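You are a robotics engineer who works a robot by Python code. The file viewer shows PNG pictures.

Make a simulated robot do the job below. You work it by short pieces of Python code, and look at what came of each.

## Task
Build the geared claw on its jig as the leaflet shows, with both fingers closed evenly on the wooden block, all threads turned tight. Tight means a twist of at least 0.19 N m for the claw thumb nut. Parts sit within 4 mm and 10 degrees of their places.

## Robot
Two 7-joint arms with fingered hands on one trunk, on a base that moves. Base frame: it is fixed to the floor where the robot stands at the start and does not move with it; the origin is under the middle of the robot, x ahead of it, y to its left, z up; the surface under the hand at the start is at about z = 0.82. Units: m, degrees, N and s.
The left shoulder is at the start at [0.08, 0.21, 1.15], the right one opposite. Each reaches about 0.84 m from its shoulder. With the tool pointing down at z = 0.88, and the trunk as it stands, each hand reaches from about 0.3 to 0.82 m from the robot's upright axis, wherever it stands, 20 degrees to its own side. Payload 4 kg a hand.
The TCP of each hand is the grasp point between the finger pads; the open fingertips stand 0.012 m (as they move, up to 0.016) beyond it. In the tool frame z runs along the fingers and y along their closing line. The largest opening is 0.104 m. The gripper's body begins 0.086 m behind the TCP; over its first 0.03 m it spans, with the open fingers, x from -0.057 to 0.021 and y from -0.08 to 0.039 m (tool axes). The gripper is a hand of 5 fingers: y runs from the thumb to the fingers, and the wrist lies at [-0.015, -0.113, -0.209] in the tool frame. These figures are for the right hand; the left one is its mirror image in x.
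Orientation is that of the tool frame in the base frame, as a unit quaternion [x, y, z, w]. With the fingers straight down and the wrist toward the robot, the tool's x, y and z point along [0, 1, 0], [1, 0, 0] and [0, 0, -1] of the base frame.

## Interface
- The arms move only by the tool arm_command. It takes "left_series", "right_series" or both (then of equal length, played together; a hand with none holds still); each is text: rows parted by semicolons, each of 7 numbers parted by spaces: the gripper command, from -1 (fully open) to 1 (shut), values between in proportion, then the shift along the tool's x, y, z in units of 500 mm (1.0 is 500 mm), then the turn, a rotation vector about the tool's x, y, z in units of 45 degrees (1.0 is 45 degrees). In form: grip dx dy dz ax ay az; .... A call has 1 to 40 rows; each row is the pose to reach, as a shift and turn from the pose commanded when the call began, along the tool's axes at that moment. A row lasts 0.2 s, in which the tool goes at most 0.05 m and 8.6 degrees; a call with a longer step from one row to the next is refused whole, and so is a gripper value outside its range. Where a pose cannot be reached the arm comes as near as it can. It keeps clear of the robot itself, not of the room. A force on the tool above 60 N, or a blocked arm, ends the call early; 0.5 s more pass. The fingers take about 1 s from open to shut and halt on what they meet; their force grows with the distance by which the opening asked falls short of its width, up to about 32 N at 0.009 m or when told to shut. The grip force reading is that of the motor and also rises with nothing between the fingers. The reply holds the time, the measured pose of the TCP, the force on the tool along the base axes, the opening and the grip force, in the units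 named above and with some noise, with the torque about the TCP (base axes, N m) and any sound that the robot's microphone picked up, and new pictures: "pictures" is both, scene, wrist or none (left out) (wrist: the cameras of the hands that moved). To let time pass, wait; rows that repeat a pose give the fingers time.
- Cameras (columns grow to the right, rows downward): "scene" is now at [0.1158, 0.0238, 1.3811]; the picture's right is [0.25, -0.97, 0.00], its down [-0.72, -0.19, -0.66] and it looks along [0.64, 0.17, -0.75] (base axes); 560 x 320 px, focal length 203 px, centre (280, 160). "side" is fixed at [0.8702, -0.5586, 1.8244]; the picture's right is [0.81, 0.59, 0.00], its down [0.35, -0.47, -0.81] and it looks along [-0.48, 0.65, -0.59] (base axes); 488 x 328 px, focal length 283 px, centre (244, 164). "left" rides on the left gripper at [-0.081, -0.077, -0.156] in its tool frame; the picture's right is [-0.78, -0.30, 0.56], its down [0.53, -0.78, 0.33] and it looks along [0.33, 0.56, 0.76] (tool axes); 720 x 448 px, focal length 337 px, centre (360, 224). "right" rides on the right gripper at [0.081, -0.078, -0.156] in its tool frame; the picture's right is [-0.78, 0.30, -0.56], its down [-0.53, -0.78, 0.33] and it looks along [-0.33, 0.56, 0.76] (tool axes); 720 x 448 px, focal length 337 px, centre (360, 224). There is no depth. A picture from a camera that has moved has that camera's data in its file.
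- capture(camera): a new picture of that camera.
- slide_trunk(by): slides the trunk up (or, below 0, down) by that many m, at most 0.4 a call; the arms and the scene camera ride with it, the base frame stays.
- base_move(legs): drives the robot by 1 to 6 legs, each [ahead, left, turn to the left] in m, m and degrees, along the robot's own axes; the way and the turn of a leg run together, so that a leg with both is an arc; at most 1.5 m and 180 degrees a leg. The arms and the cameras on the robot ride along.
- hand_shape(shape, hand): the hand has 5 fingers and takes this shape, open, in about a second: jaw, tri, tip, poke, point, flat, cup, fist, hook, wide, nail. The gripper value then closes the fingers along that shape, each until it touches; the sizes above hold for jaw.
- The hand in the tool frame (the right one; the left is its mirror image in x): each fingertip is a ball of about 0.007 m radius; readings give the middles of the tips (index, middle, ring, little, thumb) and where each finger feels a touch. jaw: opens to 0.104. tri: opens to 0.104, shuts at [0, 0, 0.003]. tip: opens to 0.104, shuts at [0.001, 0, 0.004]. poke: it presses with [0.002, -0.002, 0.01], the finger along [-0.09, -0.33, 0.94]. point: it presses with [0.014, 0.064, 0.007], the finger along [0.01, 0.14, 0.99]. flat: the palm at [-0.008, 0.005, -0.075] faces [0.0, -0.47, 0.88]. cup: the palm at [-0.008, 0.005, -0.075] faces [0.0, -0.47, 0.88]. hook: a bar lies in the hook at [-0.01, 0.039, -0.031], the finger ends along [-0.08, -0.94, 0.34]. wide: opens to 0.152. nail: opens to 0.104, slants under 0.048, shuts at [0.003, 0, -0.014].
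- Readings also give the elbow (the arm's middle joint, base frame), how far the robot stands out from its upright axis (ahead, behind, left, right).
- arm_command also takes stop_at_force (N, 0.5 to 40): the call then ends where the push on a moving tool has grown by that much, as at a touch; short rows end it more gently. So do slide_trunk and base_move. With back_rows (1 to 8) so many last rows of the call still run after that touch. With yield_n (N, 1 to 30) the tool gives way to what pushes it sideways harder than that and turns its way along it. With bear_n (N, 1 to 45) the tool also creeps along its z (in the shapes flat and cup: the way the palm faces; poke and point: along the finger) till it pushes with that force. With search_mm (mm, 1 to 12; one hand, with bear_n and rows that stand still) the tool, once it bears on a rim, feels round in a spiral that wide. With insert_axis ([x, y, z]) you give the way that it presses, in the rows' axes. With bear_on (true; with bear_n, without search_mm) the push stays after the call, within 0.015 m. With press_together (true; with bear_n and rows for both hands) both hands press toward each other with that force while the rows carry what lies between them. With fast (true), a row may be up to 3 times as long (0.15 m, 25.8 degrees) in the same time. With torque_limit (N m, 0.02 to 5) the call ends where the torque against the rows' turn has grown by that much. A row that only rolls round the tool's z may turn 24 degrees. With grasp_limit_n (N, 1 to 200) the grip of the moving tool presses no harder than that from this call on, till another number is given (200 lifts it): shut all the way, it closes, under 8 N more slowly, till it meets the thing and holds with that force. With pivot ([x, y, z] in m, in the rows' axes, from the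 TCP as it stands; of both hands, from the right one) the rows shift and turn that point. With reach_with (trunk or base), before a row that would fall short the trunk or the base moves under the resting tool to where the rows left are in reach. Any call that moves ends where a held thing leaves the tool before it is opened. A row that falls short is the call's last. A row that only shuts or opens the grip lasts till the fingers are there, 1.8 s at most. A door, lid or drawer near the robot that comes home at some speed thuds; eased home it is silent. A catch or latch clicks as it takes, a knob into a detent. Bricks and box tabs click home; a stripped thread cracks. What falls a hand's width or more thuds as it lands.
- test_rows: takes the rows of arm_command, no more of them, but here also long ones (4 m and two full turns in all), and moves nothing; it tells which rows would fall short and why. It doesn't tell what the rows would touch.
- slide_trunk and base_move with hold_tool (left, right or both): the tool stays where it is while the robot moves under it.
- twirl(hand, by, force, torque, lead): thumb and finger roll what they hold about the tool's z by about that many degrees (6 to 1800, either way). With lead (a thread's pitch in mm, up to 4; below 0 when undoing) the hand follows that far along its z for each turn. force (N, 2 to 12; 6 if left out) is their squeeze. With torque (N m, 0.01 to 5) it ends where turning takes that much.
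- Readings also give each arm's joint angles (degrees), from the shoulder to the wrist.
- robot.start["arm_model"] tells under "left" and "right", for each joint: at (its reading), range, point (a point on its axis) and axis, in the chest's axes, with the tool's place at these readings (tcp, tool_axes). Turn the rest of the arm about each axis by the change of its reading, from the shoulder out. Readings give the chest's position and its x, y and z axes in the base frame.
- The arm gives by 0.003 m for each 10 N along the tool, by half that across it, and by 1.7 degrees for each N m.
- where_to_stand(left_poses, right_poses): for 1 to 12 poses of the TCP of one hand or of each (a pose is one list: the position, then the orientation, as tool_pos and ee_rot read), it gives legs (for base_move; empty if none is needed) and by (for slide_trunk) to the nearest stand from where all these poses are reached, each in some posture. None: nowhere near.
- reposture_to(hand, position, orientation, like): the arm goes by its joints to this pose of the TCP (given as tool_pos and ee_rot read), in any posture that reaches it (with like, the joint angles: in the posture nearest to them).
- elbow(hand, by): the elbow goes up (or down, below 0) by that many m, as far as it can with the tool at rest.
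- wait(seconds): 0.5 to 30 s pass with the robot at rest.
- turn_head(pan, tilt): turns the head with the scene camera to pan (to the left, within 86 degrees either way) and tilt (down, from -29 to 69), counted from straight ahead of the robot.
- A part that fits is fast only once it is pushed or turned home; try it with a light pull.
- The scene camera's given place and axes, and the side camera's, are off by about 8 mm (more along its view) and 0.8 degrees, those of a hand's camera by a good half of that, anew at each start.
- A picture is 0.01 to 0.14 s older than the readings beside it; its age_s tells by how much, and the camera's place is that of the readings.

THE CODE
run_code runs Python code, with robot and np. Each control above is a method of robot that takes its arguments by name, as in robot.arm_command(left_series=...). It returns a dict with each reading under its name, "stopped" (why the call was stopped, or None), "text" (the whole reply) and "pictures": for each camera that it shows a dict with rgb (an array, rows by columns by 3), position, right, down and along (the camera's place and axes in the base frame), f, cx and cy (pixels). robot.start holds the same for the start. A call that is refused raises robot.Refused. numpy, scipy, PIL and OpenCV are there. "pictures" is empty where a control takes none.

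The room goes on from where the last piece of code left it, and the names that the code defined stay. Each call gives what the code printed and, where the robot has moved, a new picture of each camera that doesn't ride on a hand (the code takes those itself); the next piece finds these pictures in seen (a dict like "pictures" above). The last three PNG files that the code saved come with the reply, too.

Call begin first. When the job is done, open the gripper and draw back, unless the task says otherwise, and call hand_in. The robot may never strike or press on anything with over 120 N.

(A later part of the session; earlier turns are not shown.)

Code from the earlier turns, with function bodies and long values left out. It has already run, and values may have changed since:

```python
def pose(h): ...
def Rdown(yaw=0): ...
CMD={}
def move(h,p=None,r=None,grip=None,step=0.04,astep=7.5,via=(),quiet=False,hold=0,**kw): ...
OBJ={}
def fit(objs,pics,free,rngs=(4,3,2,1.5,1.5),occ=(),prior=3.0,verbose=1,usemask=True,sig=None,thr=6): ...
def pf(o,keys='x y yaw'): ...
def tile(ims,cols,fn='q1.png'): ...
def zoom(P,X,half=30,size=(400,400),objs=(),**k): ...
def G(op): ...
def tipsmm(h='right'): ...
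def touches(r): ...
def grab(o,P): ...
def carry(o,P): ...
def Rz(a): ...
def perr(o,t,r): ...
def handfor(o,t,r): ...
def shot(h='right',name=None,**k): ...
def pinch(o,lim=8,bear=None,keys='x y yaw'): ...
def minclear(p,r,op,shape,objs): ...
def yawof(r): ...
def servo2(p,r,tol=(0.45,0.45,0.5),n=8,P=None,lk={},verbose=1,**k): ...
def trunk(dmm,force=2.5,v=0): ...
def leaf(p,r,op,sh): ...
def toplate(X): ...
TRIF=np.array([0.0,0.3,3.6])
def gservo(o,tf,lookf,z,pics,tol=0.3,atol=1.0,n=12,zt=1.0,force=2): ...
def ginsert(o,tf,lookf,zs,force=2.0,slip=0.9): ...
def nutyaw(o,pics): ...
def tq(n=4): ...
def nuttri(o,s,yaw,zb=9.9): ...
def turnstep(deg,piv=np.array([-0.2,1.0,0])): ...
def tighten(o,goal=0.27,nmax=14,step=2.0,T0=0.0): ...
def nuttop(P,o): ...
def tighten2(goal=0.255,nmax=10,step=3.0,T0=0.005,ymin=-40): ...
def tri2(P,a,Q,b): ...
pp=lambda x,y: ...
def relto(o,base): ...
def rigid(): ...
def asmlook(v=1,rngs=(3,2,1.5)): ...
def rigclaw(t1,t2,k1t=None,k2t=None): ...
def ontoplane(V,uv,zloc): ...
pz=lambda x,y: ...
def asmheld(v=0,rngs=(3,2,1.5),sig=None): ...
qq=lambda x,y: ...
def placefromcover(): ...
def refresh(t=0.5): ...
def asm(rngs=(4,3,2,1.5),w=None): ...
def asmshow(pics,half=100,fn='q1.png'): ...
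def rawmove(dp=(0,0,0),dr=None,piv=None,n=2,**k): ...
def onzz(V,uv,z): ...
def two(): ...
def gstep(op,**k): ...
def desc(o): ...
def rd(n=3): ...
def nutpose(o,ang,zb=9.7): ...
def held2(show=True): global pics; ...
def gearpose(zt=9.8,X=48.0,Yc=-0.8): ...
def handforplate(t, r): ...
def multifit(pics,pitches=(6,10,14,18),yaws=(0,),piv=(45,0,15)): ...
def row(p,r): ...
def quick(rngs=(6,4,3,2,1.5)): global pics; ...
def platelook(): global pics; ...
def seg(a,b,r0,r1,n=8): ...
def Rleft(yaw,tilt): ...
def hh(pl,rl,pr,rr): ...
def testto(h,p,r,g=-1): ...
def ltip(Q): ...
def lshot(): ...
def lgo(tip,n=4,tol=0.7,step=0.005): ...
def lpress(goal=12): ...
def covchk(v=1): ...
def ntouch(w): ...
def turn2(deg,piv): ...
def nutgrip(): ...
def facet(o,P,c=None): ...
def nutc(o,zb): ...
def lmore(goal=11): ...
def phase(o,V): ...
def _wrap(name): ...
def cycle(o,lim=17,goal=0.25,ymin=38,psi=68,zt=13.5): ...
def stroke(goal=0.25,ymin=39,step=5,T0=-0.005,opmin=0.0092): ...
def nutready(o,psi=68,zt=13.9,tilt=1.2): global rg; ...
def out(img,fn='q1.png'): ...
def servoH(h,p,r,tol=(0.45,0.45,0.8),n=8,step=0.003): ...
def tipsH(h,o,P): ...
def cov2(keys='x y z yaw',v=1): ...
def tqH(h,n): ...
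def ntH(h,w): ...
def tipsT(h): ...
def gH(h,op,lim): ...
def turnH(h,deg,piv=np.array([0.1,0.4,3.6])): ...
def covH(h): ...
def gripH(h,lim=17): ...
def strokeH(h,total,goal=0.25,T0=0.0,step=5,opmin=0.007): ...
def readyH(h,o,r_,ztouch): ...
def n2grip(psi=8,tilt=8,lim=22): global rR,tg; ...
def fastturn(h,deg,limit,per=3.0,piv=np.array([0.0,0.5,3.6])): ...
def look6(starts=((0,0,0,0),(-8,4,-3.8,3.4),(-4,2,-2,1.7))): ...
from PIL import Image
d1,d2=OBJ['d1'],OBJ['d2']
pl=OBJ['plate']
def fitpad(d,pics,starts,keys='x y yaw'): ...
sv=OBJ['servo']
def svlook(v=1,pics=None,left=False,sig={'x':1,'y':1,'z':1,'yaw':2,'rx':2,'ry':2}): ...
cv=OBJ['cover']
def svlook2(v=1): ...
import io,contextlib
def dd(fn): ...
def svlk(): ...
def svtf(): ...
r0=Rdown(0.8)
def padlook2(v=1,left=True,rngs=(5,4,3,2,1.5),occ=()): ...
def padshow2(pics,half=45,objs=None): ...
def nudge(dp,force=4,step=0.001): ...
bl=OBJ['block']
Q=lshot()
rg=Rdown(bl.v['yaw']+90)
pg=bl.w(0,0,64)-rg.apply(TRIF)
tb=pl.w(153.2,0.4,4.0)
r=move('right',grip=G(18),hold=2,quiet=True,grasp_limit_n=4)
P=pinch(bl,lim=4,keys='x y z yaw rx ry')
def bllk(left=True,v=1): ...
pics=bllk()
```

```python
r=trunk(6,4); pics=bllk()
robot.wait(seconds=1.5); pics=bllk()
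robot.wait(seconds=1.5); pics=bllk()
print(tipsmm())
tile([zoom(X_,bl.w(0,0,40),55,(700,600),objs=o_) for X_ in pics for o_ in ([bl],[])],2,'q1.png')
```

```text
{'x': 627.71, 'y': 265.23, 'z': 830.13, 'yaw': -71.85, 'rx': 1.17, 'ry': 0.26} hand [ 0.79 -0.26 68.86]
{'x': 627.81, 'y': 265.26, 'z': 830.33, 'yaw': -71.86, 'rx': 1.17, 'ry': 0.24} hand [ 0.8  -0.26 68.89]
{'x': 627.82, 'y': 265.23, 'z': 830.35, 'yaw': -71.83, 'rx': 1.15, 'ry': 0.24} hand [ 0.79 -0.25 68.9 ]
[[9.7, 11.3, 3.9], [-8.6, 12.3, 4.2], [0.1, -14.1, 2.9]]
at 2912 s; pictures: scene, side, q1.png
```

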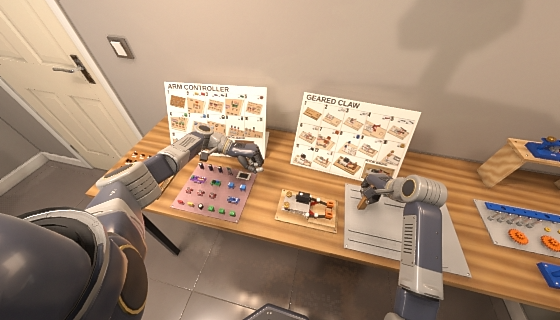

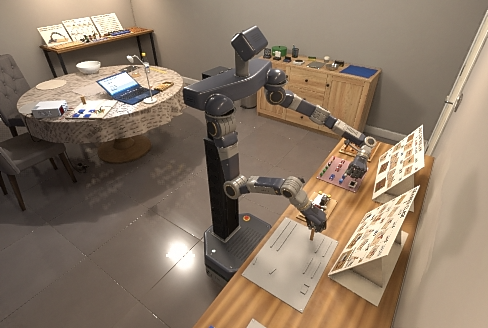

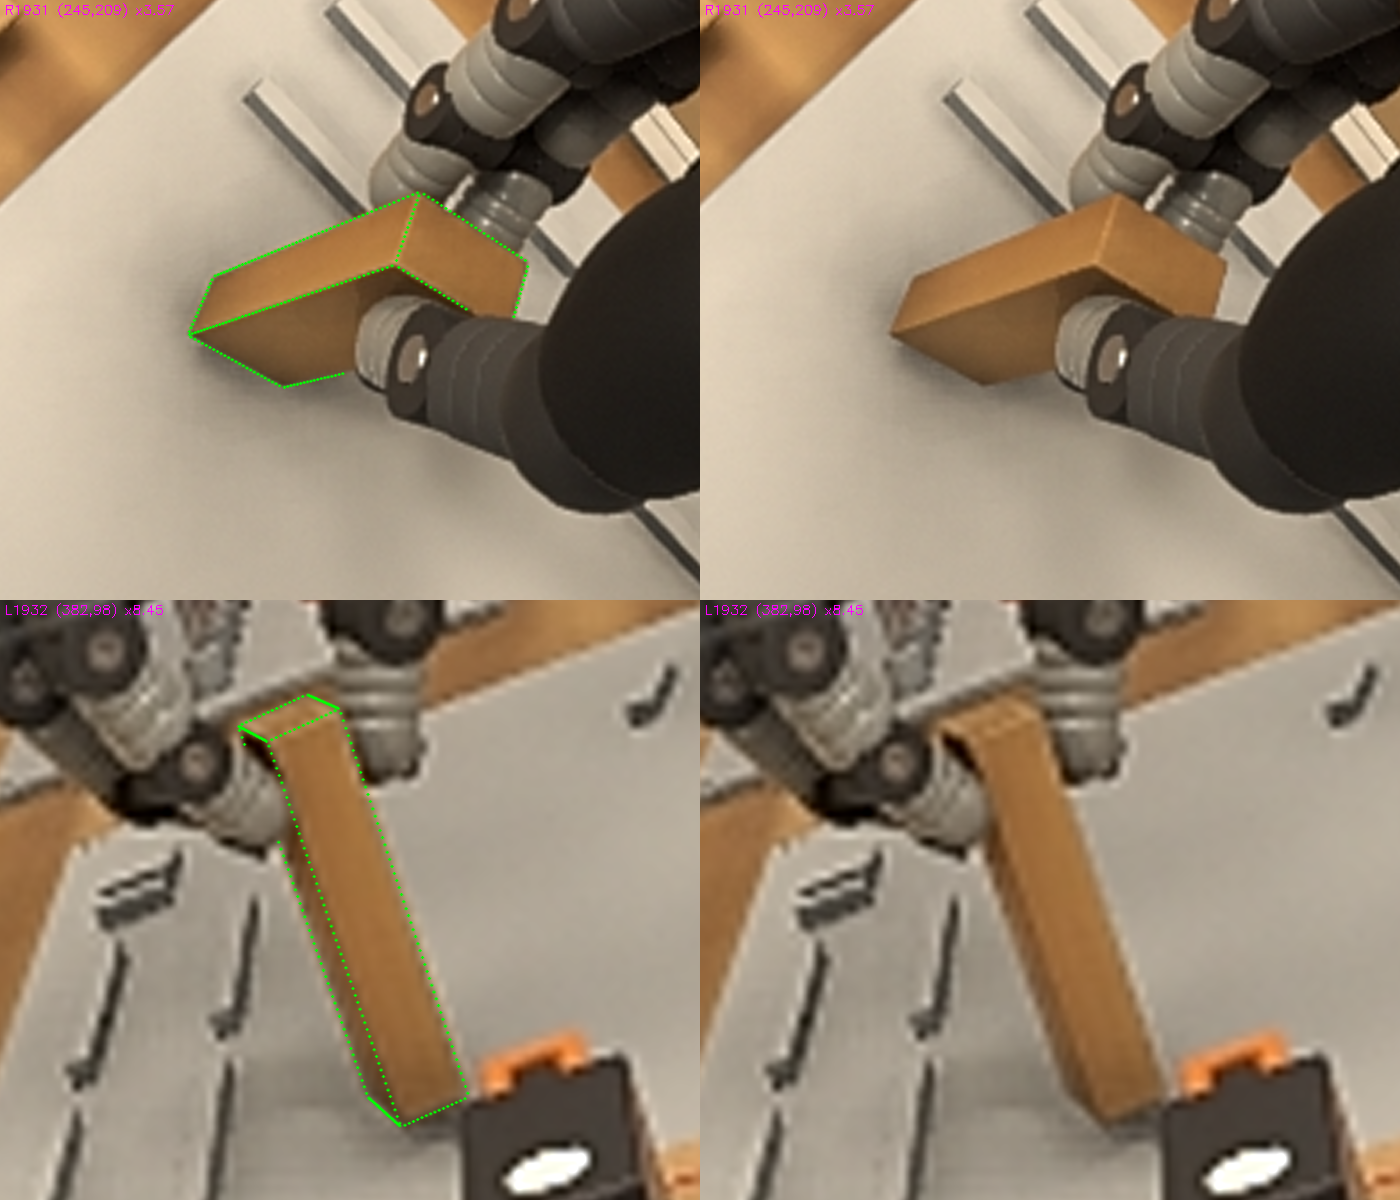

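```python
def bltf():
    return pl.w(153.0,0.5,4.0),Rz(pl.v['yaw']+90)
t_,r_=bltf()
pH,rH=handfor(bl,t_+[0,0,36],r_)
print(pH,yawof(rH))
r=move('right',np.array([600,268,905])/1000,rg,quiet=True,step=0.01)
r=move('right',np.array([580,275,905])/1000,rH,quiet=True,step=0.01,astep=5); print(r.get('stopped'),r['right_opening'])
pics=bllk()
r=move('right',np.array([578,290,pH[2]+2])/1000,rH,quiet=True,step=0.01)
r=move('right',(pH+[0,0,2])/1000,rH,quiet=True,step=0.01); print(r.get('stopped'),r['right_opening'])
pics=bllk()
print(perr(bl,*bltf()))
tile([zoom(X_,t_+[0,0,45],70,(700,600),objs=o_) for X_ in pics for o_ in ([bl,d1,d2],[])],2,'q1.png')
```

```text
[573.6779 377.9981 946.4043] 91.38197483834573
None 0.0083
{'x': 584.74, 'y': 275.94, 'z': 835.91, 'yaw': 1.8, 'rx': 0.71, 'ry': -3.21} hand [-3.06  0.71 69.09]
None 0.0092
{'x': 576.45, 'y': 374.69, 'z': 881.41, 'yaw': 0.23, 'rx': -1.95, 'ry': -2.37} hand [-1.51 -1.96 68.59]
(array([ 2.535 , -3.0051, 39.9141]), array([-1.9294, -2.3788, -0.7718]))
at 2920 s; pictures: scene, side, q1.png
```

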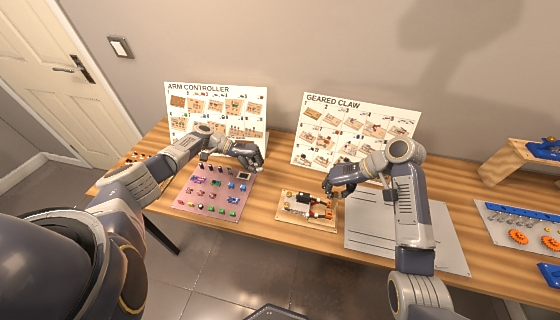

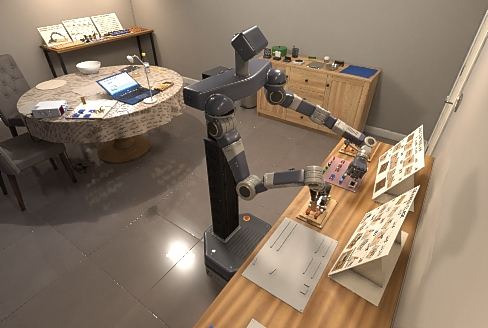

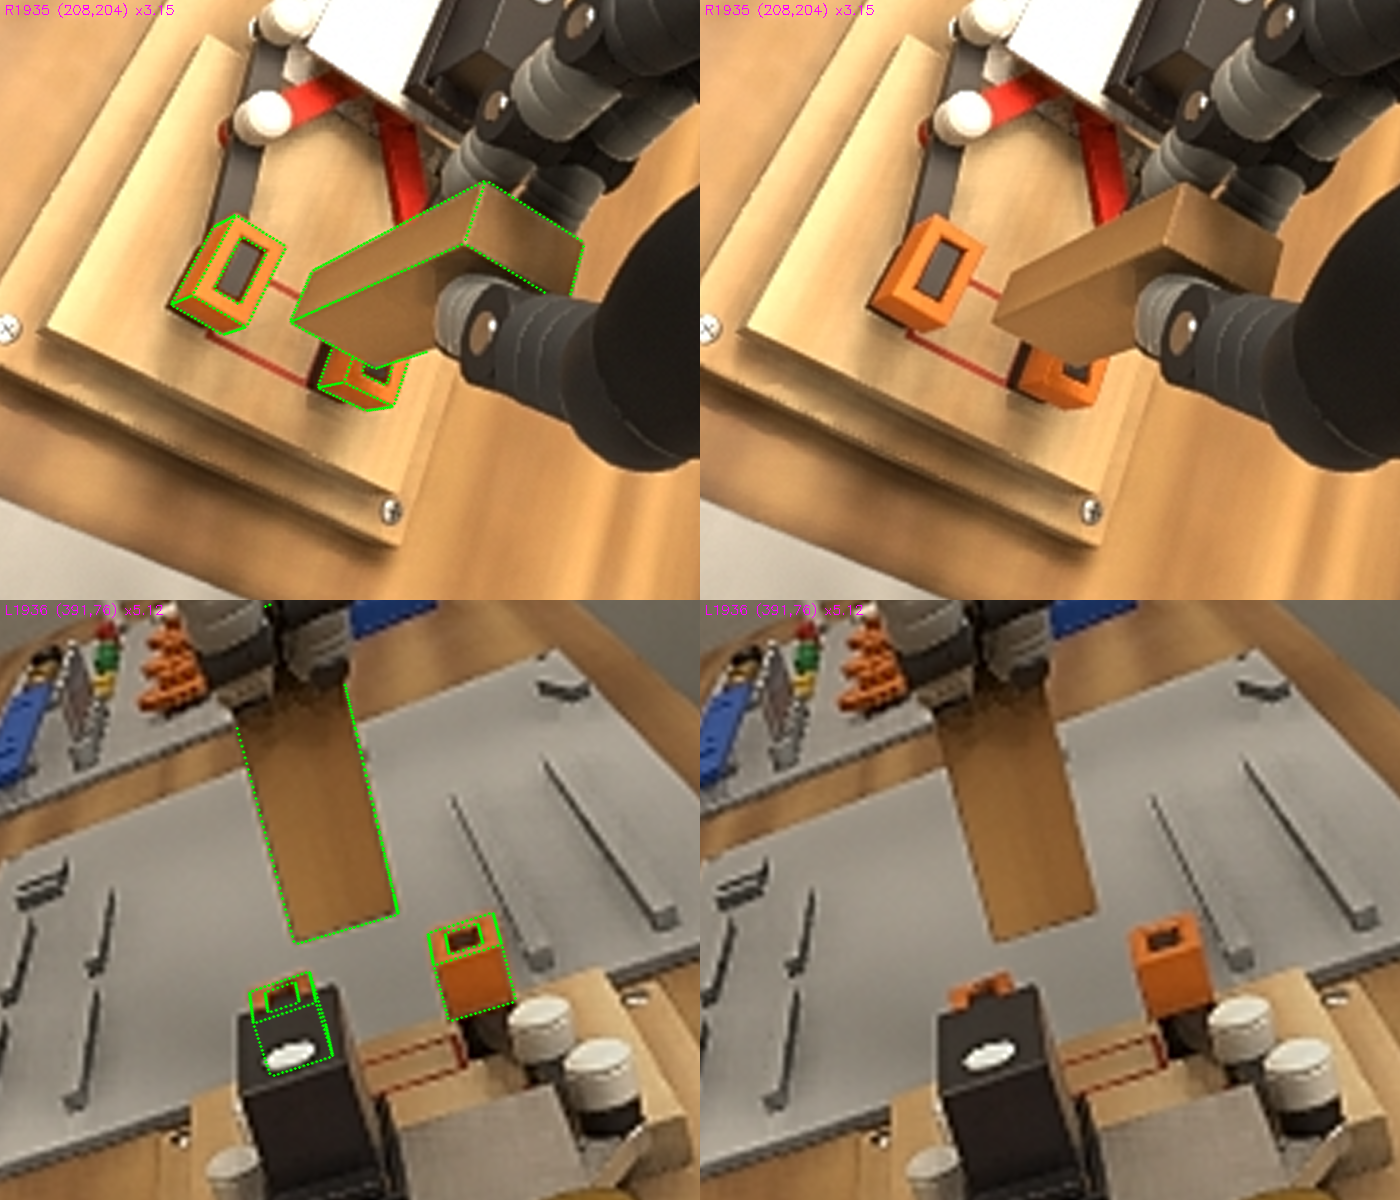

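```python
cp,cr_=CMD['left']; move('left',cp+[0,0,0.028],cr_,quiet=True,step=0.01)
def bllk2():
    pics=bllk(v=0)
    e,a=perr(bl,*bltf()); print('e',np.round(e,2),'a',np.round(a,2),'hand',np.round(bl.held[0],2))
    return pics
pics=bllk2()
pics=gservo(bl,bltf,bllk2,32,pics,tol=0.5,atol=0.8,n=10,zt=1.5)
tile([zoom(X_,t_+[0,0,45],70,(700,600),objs=o_) for X_ in pics for o_ in ([bl,d1,d2],[])],2,'q1.png')
```

```text
e [ 2.65 -3.34 39.71] a [-1.84 -2.43 -0.87] hand [-1.55 -1.98 68.53]
e [ 0.54  0.76 31.55] a [ 0.04 -0.54  0.08] hand [-1.73 -1.94 68.6 ]
e [ 0.55  0.74 31.4 ] a [-0.07 -0.52  0.07] hand [-1.73 -1.96 68.62]
e [ 0.03 -0.07 30.8 ] a [-0.11 -0.48  0.04] hand [-1.74 -1.93 68.69]
at 2924 s; pictures: scene, side, q1.png
```

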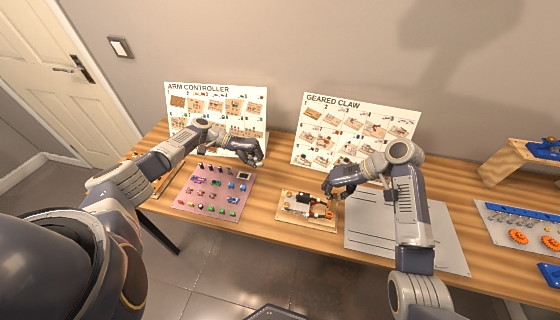

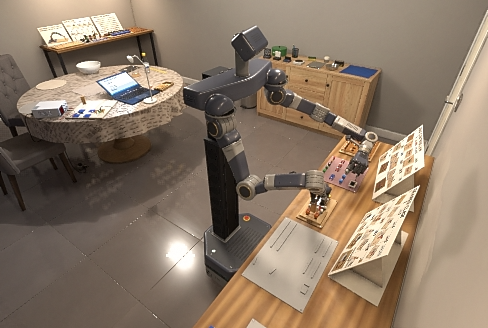

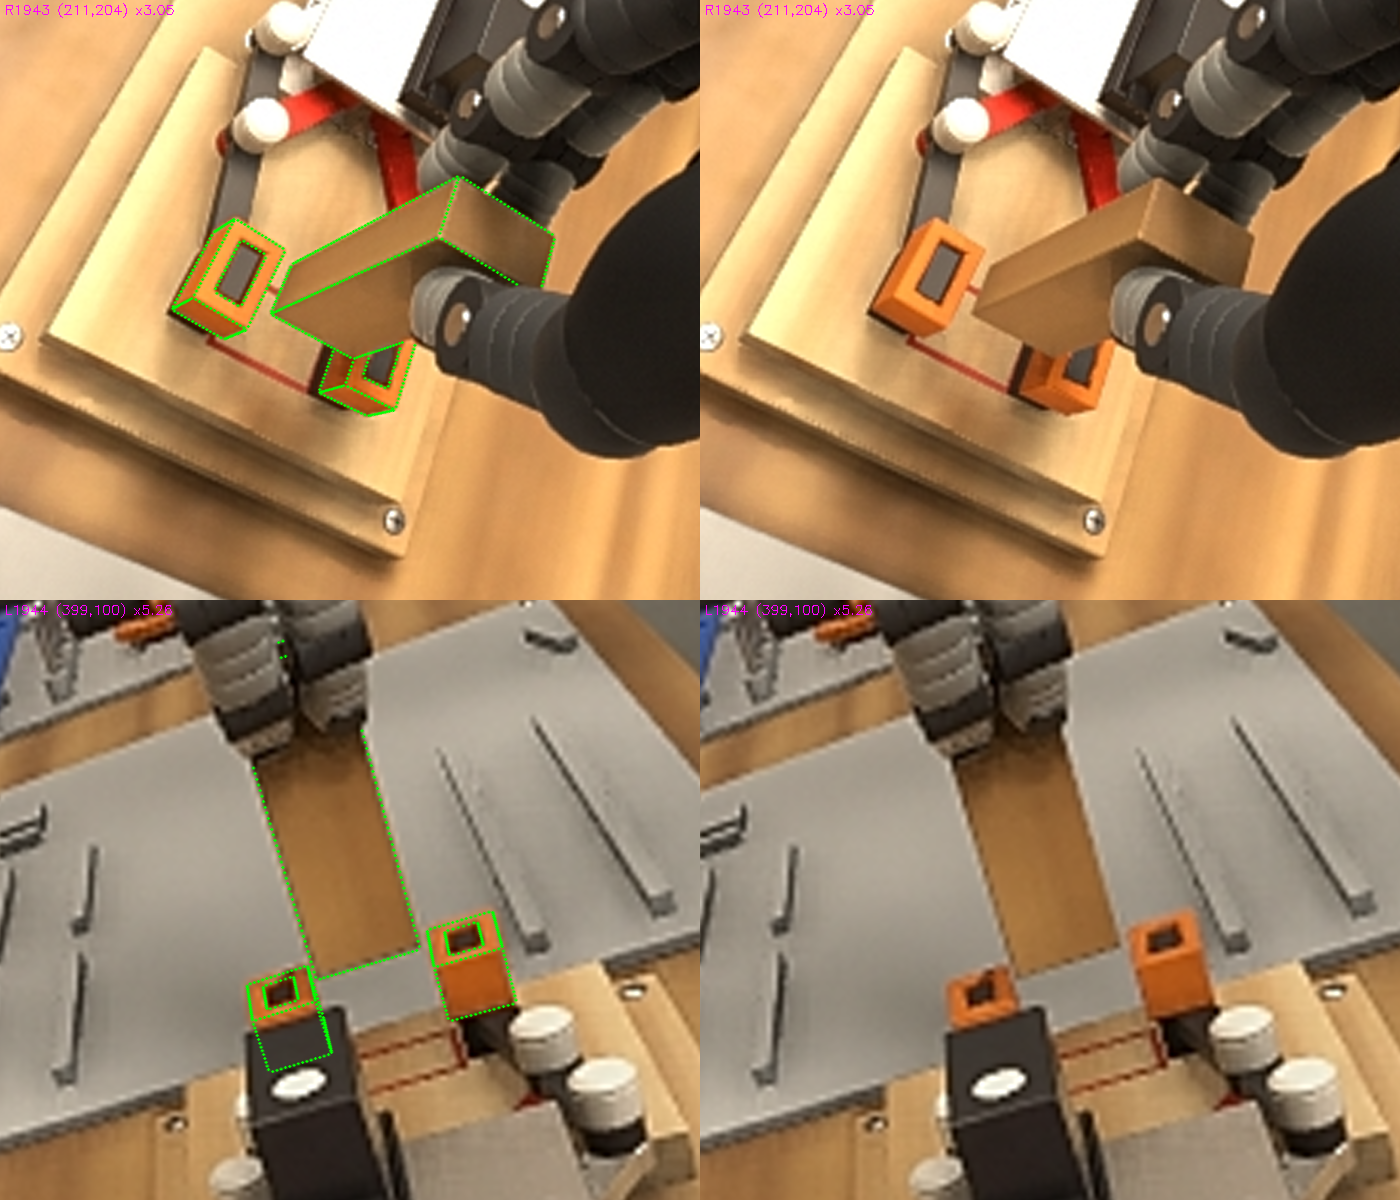

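```python
pics,ok=ginsert(bl,bltf,bllk2,[23,12,3],force=2)
print(ok)
e,a=perr(bl,*bltf())
tile([zoom(X_,t_+[0,0,35],60,(700,600),objs=o_) for X_ in pics for o_ in ([bl,d1,d2],[])],2,'q1.png')
```

```text
[] F [0.9, 0.0, 0.7]
e [ 0.56  0.54 23.56] a [-0.05 -0.48  0.22] hand [-1.66 -1.97 68.56]
[] F [-0.7, 0.0, -0.2]
e [-0.22  0.25 11.89] a [-0.05 -0.62  0.21] hand [-1.73 -1.97 68.52]
[] F [0.5, 0.2, -0.3]
e [-0.17  1.33  2.46] a [ 1.3  -0.56  0.58] hand [-1.89 -0.82 68.66]
True
at 2928 s; pictures: scene, side, q1.png
```

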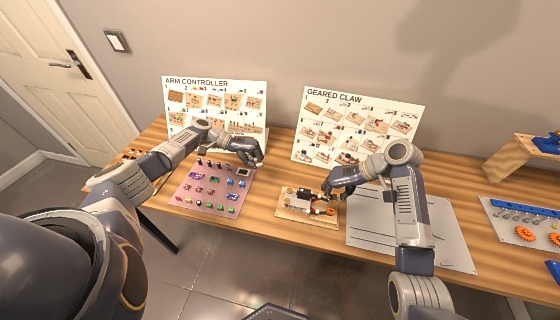

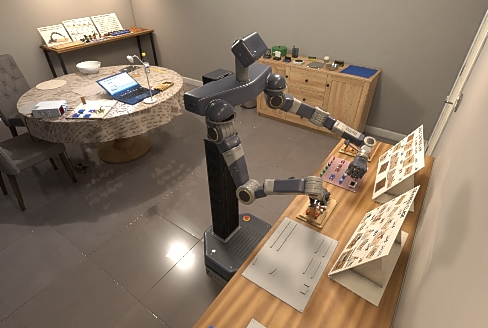

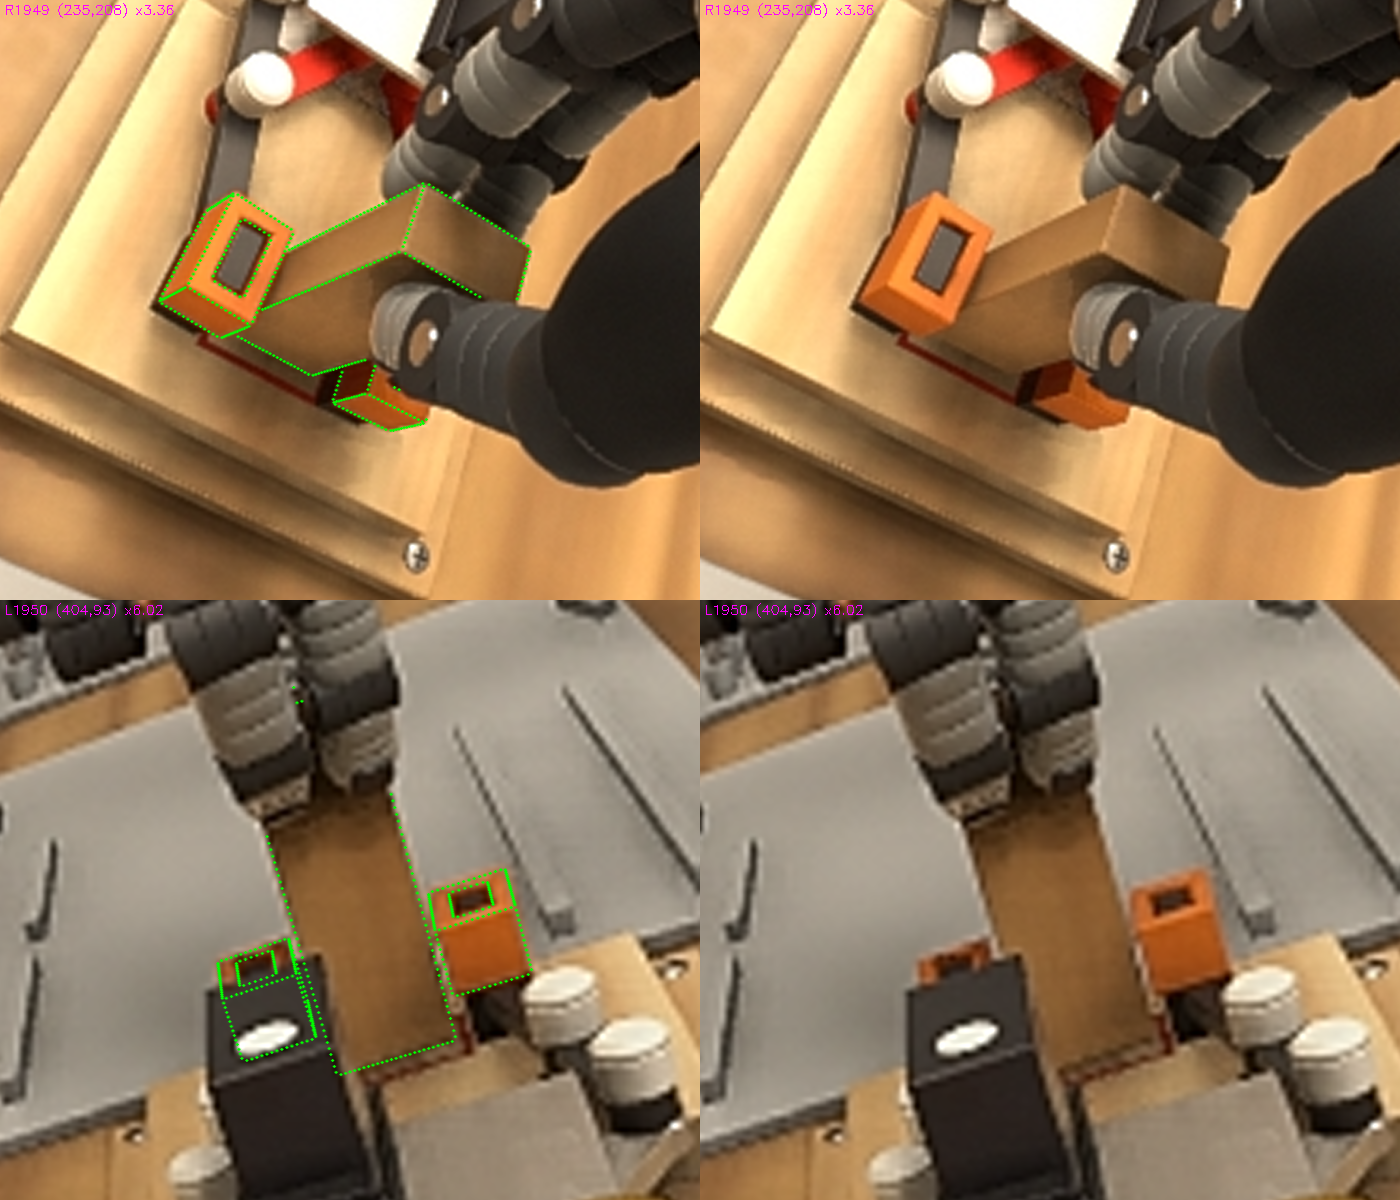

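```python
pics=gservo(bl,bltf,bllk2,2.8,pics,tol=0.7,atol=0.9,n=5,zt=1.3)
e,a=perr(bl,*bltf())
r=trunk(-(e[2]+0.2),1.5,1); pics=bllk2()
_=rd(1)
```

```text
e [0.52 1.13 2.62] a [ 0.61 -0.07  0.53] hand [-1.88 -0.78 68.89]
e [-0.1   0.41  3.47] a [ 0.69 -0.27  0.55] hand [-1.93 -0.81 68.61]
['stopped: the force on the tool changed by as much as was asked; the commanded pose is now the measured one'] F [0.3, 0.1, 0.9]
e [0.4  0.48 0.63] a [ 0.87 -0.4   0.71] hand [-2.13 -0.71 68.3 ]
   op 0.0089 gf 4.3 F [0.29, -0.08, 0.97] T [-0.03, -0.02, 0.02] tips [[8.7, 11.7, 4.0], [-7.8, 12.1, 3.8], [-0.5, -14.3, 3.7]] ['right_touch: [[0.0079, 0.0053, 0.0041], [-0.0083, 0.0065, 0.0042], -, -, [-0.0008, -0.0078, 0.0031]]']
at 2931 s; pictures: scene, side
```

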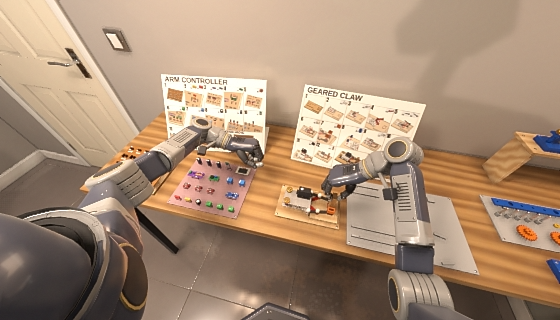

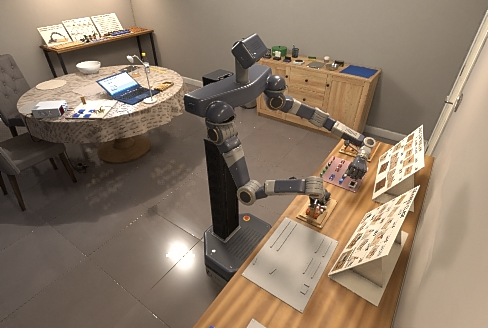

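```python
r=move('right',grip=G(17),hold=3,quiet=True); print(touches(r),r['right_opening'],r['right_force'],r['right_tool_pos'])
bl.held=None
def blfit(keys='x y yaw rx ry',rngs=(4,3,2,1.5),extra=(),v=1):
    P=shot(occ=[bl,sv,cv],verbose=0); pics=[P,lshot()]+list(extra)
    bl.v['z']=841.5
    fit([bl],pics,pf(bl,keys),rngs=rngs,thr=3,verbose=0,occ=[sv,d1,d2])
    if v: print('block',np.round(toplate(bl.w(0,0,0)),2),{a:round(float(b),2) for a,b in bl.v.items()})
    return pics
pics=blfit()
r=move('right',grip=G(30),hold=3,quiet=True); print(touches(r),r['right_opening'],r['right_force'])
pics=blfit()
tile([zoom(X_,t_+[0,0,35],60,(700,600),objs=o_) for X_ in pics for o_ in ([bl,d1,d2],[])],2,'q1.png')
```

```text
[] 0.014 [0.1, 0.2, -0.7] [0.5733, 0.378, 0.9096]
block [154.76  -0.06   4.  ] {'x': 573.39, 'y': 375.93, 'z': 841.5, 'yaw': 1.26, 'rx': -1.94, 'ry': 0.55}
[] 0.0262 [-0.3, -0.8, -0.2]
block [154.79   0.16   4.  ] {'x': 573.6, 'y': 375.9, 'z': 841.5, 'yaw': 1.43, 'rx': -1.87, 'ry': 0.15}
at 2934 s; pictures: scene, side, q1.png
```

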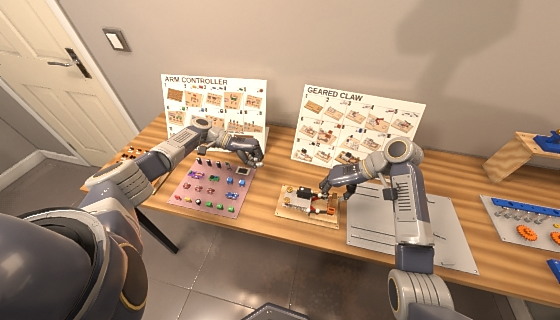

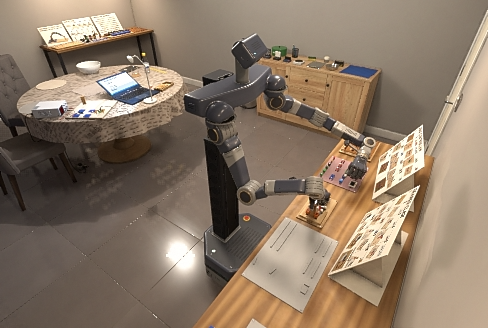

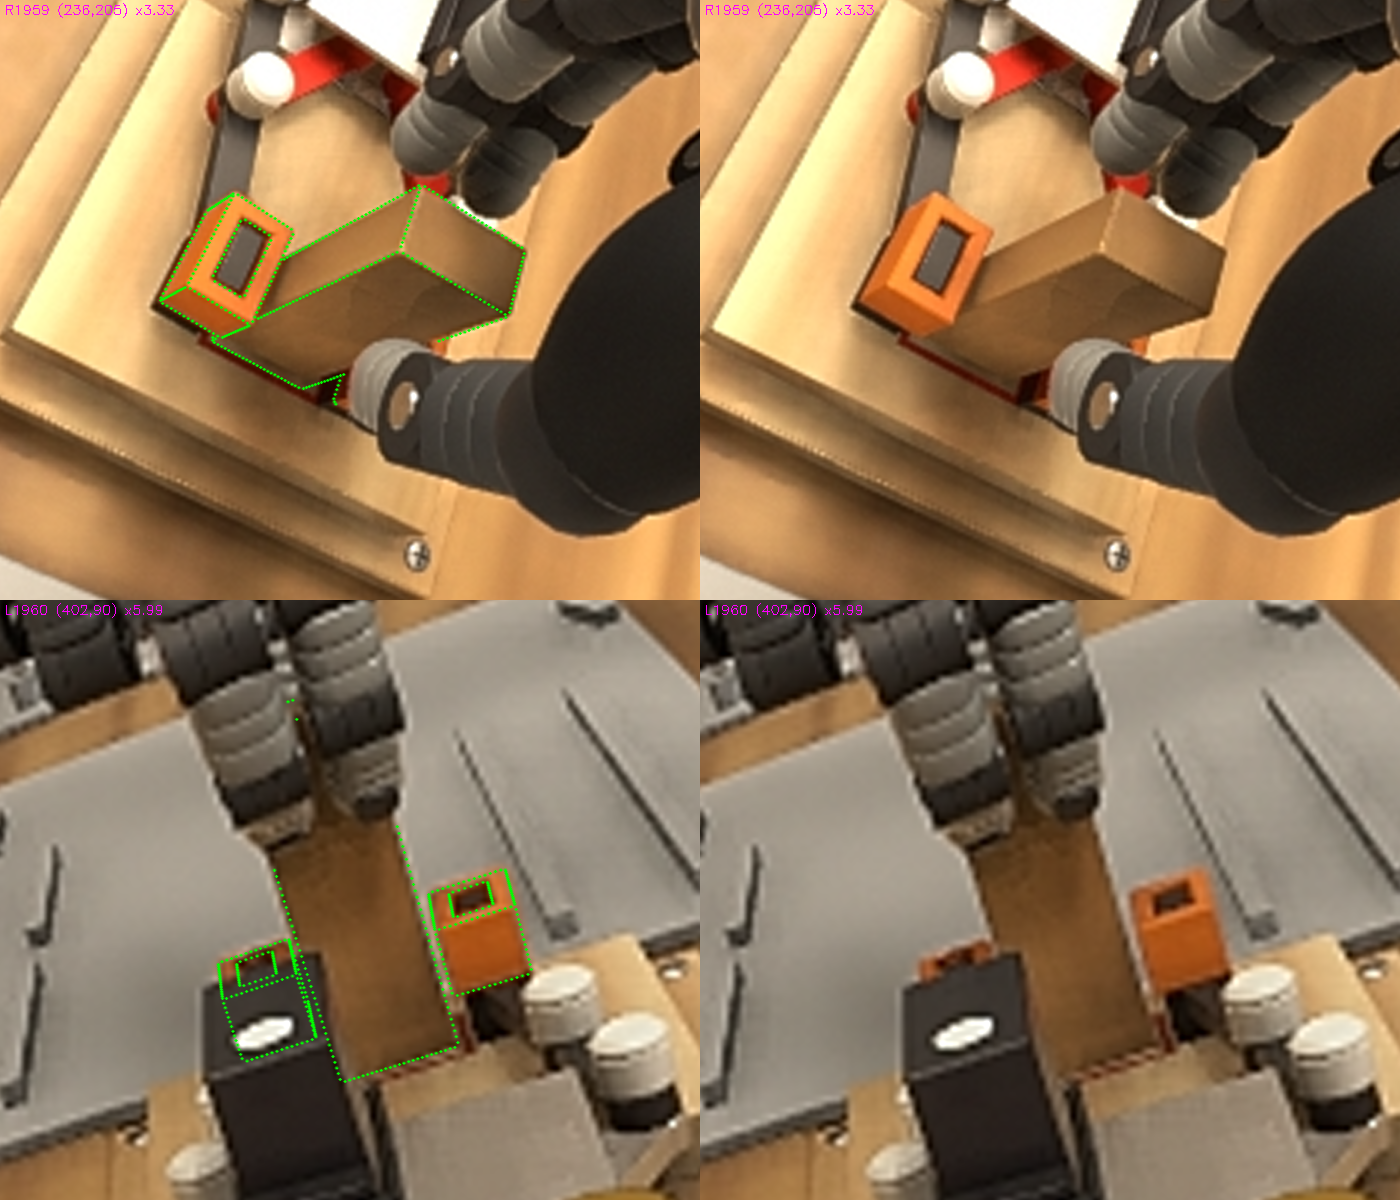

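```python
r=trunk(32,2,1)
bl.v.update(rx=0,ry=0,y=378.2)
picsA=blfit('x y yaw',rngs=(2,1.5))
r0=Rdown(1.0)
p_=CMD['right'][0].copy(); p_[2]=0.950
move('right',p_,Rdown(91),quiet=True,step=0.01)
move('right',np.array([0.5738,0.3778,0.950]),r0,quiet=True,step=0.01,astep=7)
r=move('right',grip=G(68),hold=3,quiet=True)
pics=blfit('x y yaw',rngs=(2,1.5),extra=picsA)
pics=padlook2(occ=[bl],rngs=(3,2,1.5))
print(tipsmm())
tile([zoom(X_,t_+[0,0,35],60,(700,600),objs=o_) for X_ in pics for o_ in ([bl,d1,d2],[])],2,'q1.png')
```

```text
[] F [-0.1, -0.3, -0.5]
block [152.48   0.72   4.  ] {'x': 574.12, 'y': 378.22, 'z': 841.5, 'yaw': 1.26, 'rx': 0.0, 'ry': 0.0}
block [152.45   0.74   4.  ] {'x': 574.15, 'y': 378.25, 'z': 841.5, 'yaw': 2.51, 'rx': 0.0, 'ry': 0.0}
far [153.97  22.01] 2.8 near [153.22 -21.03] -2.0 cv [570.85 524.73 -89.06]
[[9.6, 40.6, 3.5], [-8.0, 40.0, 3.9], [-0.6, -43.7, 2.6]]
at 2942 s; pictures: scene, side, q1.png
```

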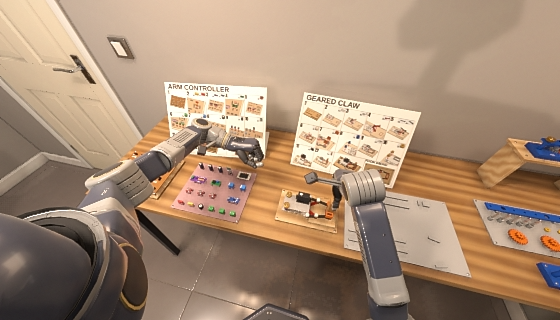

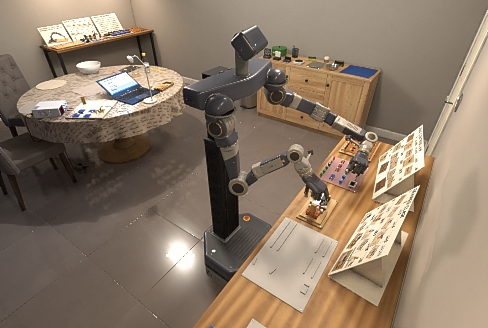

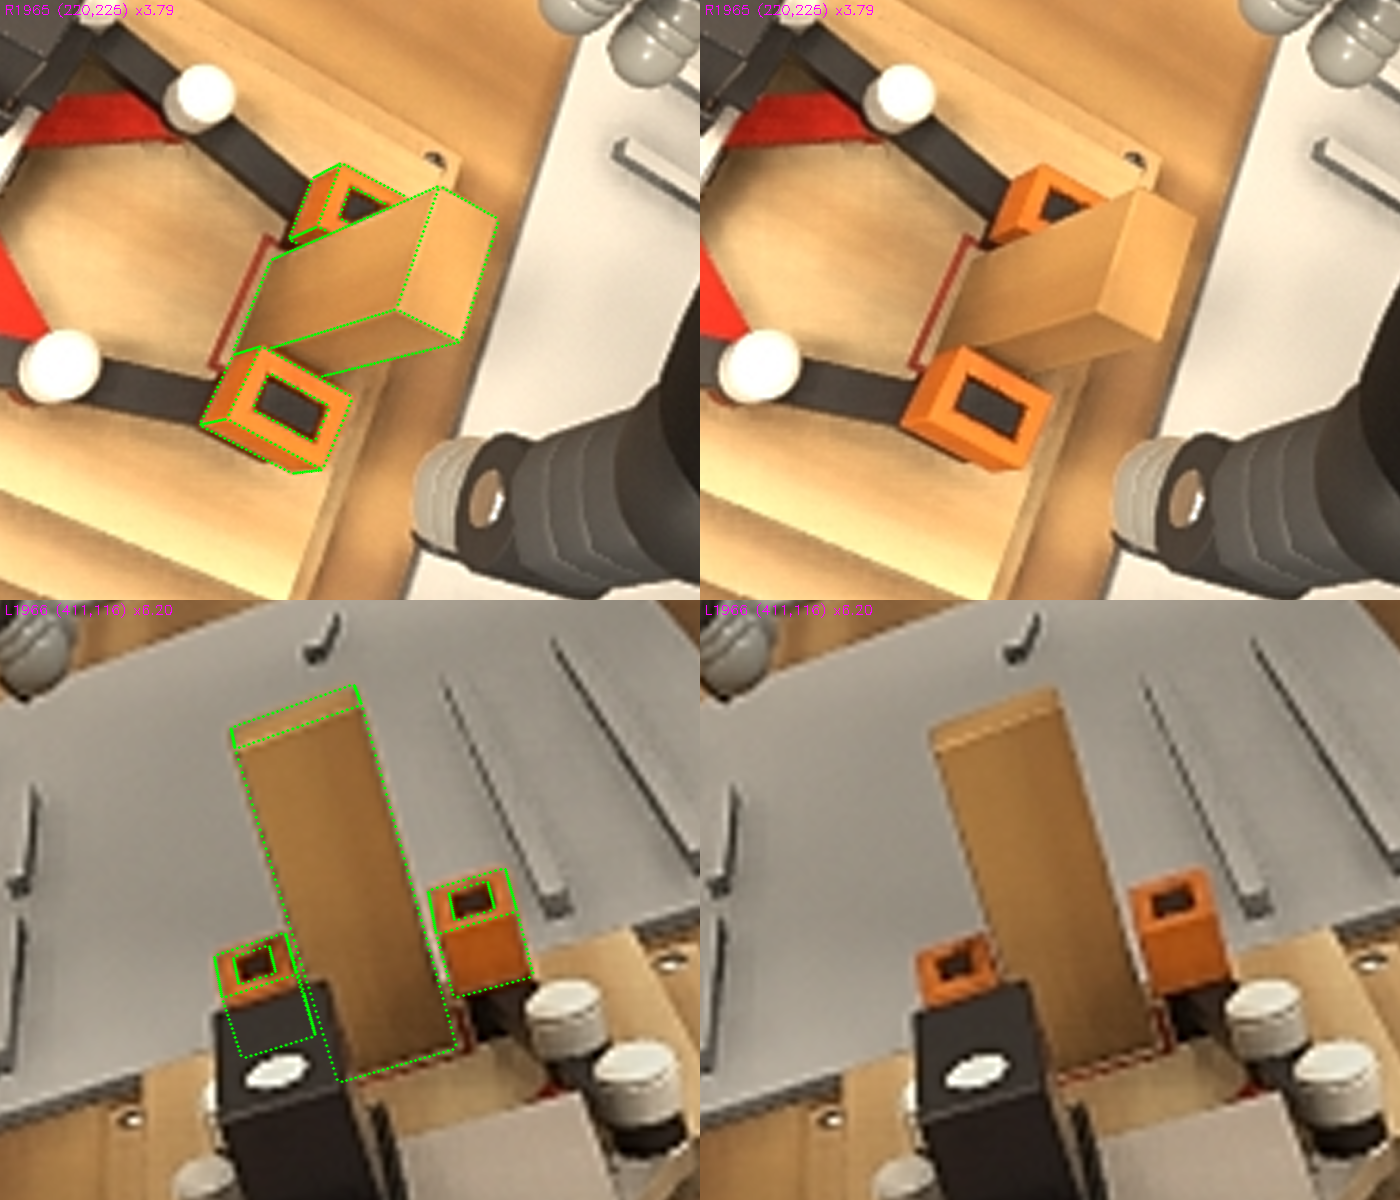

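```python
cen=pl.w(153.3,0.6,21.5)
pg=cen-r0.apply([0.4,-0.8,3.4])
print(pg)
for op in (68,60,53):
    print(op,[minclear(pg,r0,op,'tri',[o]) for o in (bl,sv,d1,d2,OBJ['jig'])])
move('right',np.array([pg[0],pg[1],915])/1000,r0,quiet=True,step=0.005,stop_at_force=3)
P=shot(occ=[bl,sv,cv,d1,d2]); Q=lshot()
tile([zoom(X_,t_+[0,0,70],90,(700,700),objs=[bl]) for X_ in (P,Q)],2,'q1.png')
```

```text
[574.6762 377.075  862.4   ]
68 [(np.float64(12.3), 'block:ring'), (np.float64(57.9), 'servo:index'), (np.float64(6.0), 'd1:middle'), (np.float64(4.7), 'd2:thumb'), (np.float64(7.8), 'jig:inail')]
60 [(np.float64(12.3), 'block:ring'), (np.float64(56.8), 'servo:index'), (np.float64(2.0), 'd1:middle'), (np.float64(0.6), 'd2:thumb'), (np.float64(7.8), 'jig:inail')]
53 [(np.float64(12.3), 'block:ring'), (np.float64(56.0), 'servo:index'), (np.float64(-1.6), 'd1:middle'), (np.float64(-2.9), 'd2:thumb'), (np.float64(7.8), 'jig:inail')]
loc R1967: edges 1019 (0.14) pts 1029 (0.14) tool=[574.11 376.93 914.97] sd=[0.03 0.05 0.08] | -meas [0.4 0.5 1. ] [-0.03 -0.05 -0.02] | -cmd [-0.6 -0.1 -0. ] [-0.03 -0.21 -0.21]
at 2944 s; pictures: scene, side, q1.png
```

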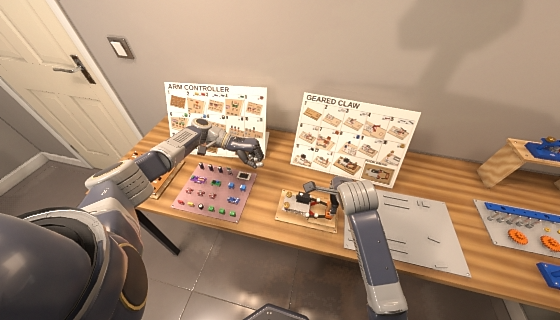

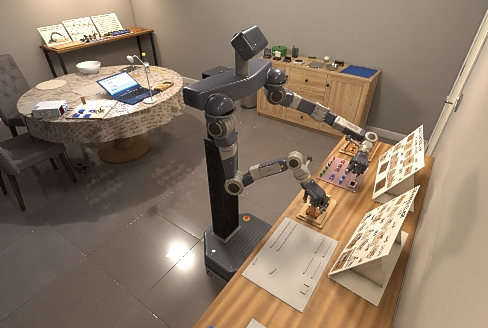

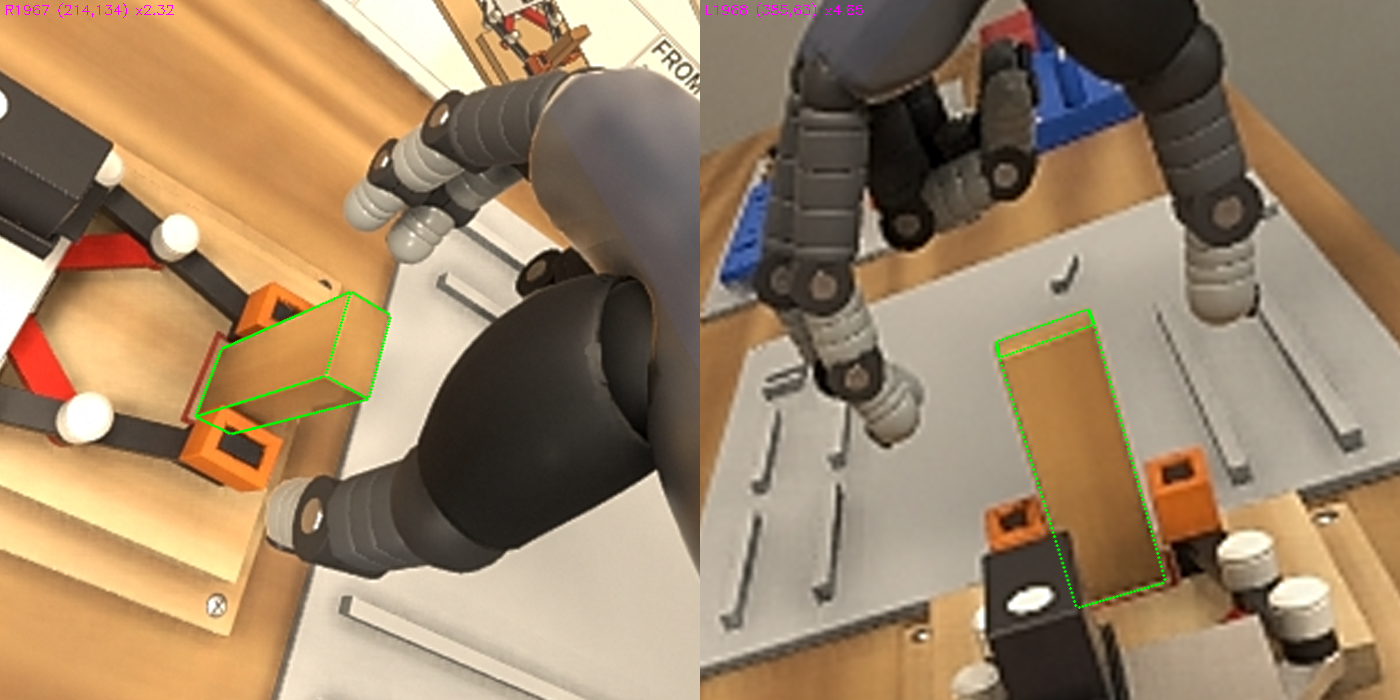

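```python
occs=[bl,sv,cv,d1,d2]
move('right',np.array([pg[0],pg[1],890])/1000,r0,quiet=True,step=0.005,stop_at_force=3)
P=servo2(pg+[0,0,24],r0,tol=(0.4,0.6,1.5),lk=dict(occ=occs),step=0.003)
P=shot(occ=occs,verbose=0); print(pose('left')[0])
r=trunk(-12,2,1)
P=shot(occ=occs,verbose=0); Q=lshot()
tile([zoom(X_,t_+[0,0,55],80,(700,700),objs=[bl]) for X_ in (P,Q)],2,'q2.png')
r=trunk(pg[2]-P['vp'][2]*1000,2,1)
def allfit(rngs=(3,2,1.5),v=1):
    P=shot(occ=occs,verbose=0); Q=lshot(); pics=[P,Q]
    fit([cv],pics,pf(cv,'x y yaw'),rngs=(2,1.5),thr=3,verbose=0,occ=[sv,OBJ['n1'],OBJ['n2']])
    w=cv.w(-6,0,-18.3); pl.v.update(x=w[0],y=w[1],yaw=cv.v['yaw'])
    fit([bl],pics,pf(bl,'x y yaw'),rngs=rngs,thr=3,verbose=0,occ=[sv,d1,d2])
    for d in (d1,d2): fit([d],pics,pf(d,'x y yaw'),rngs=rngs,thr=4,verbose=0,occ=[sv,bl]+[x for x in (d1,d2) if x is not d])
    a,b,c_=[toplate(o.w(0,0,0)) for o in (d1,d2,bl)]
    if v: print('far',np.round(a[:2],2),round(d1.v['yaw']-cv.v['yaw'],1),'near',np.round(b[:2],2),round(d2.v['yaw']-cv.v['yaw'],1),'block',np.round(c_[:2],2),round(bl.v['yaw']-90-cv.v['yaw'],1),'gaps',round(a[1]-c_[1]-19.42,2),round(c_[1]-b[1]-19.42,2),'cv',np.round([cv.v[k] for k in ('x','y','yaw')],2))
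    return pics
pics=allfit(); P=pics[0]
print(P['vp']*1000-pg,[np.round(toplate(P['vp']*1000+P['vr'].apply(P['tips'][i]*1000)),1) for i in (0,1,4)],touches(robot.wait(seconds=0.5)))
tile([zoom(X_,t_+[0,0,40],70,(700,700),objs=[bl,d1,d2]) for X_ in pics],2,'q1.png')
```

```text
servo2 5 err [-0.02 -0.06 -0.36] [-0.13 -0.08 -0.16] F [0.3, -0.2, -0.7]
[0.6306 0.6416 0.9374]
[] F [0.8, 0.8, 0.7]
[] F [-0.7, 0.3, 0.6]
far [153.66  22.14] 2.5 near [152.95 -20.75] -1.6 block [152.64   1.35] 2.6 gaps 1.37 2.68 cv [570.76 524.57 -89.13]
[ 0.2339  0.2648 -0.6439] [array([143.7,  42.5,  20.8]), array([161.3,  41.9,  20.5]), array([153.8, -41.8,  21.6])] []
at 2952 s; pictures: scene, side, q2.png, q1.png
```

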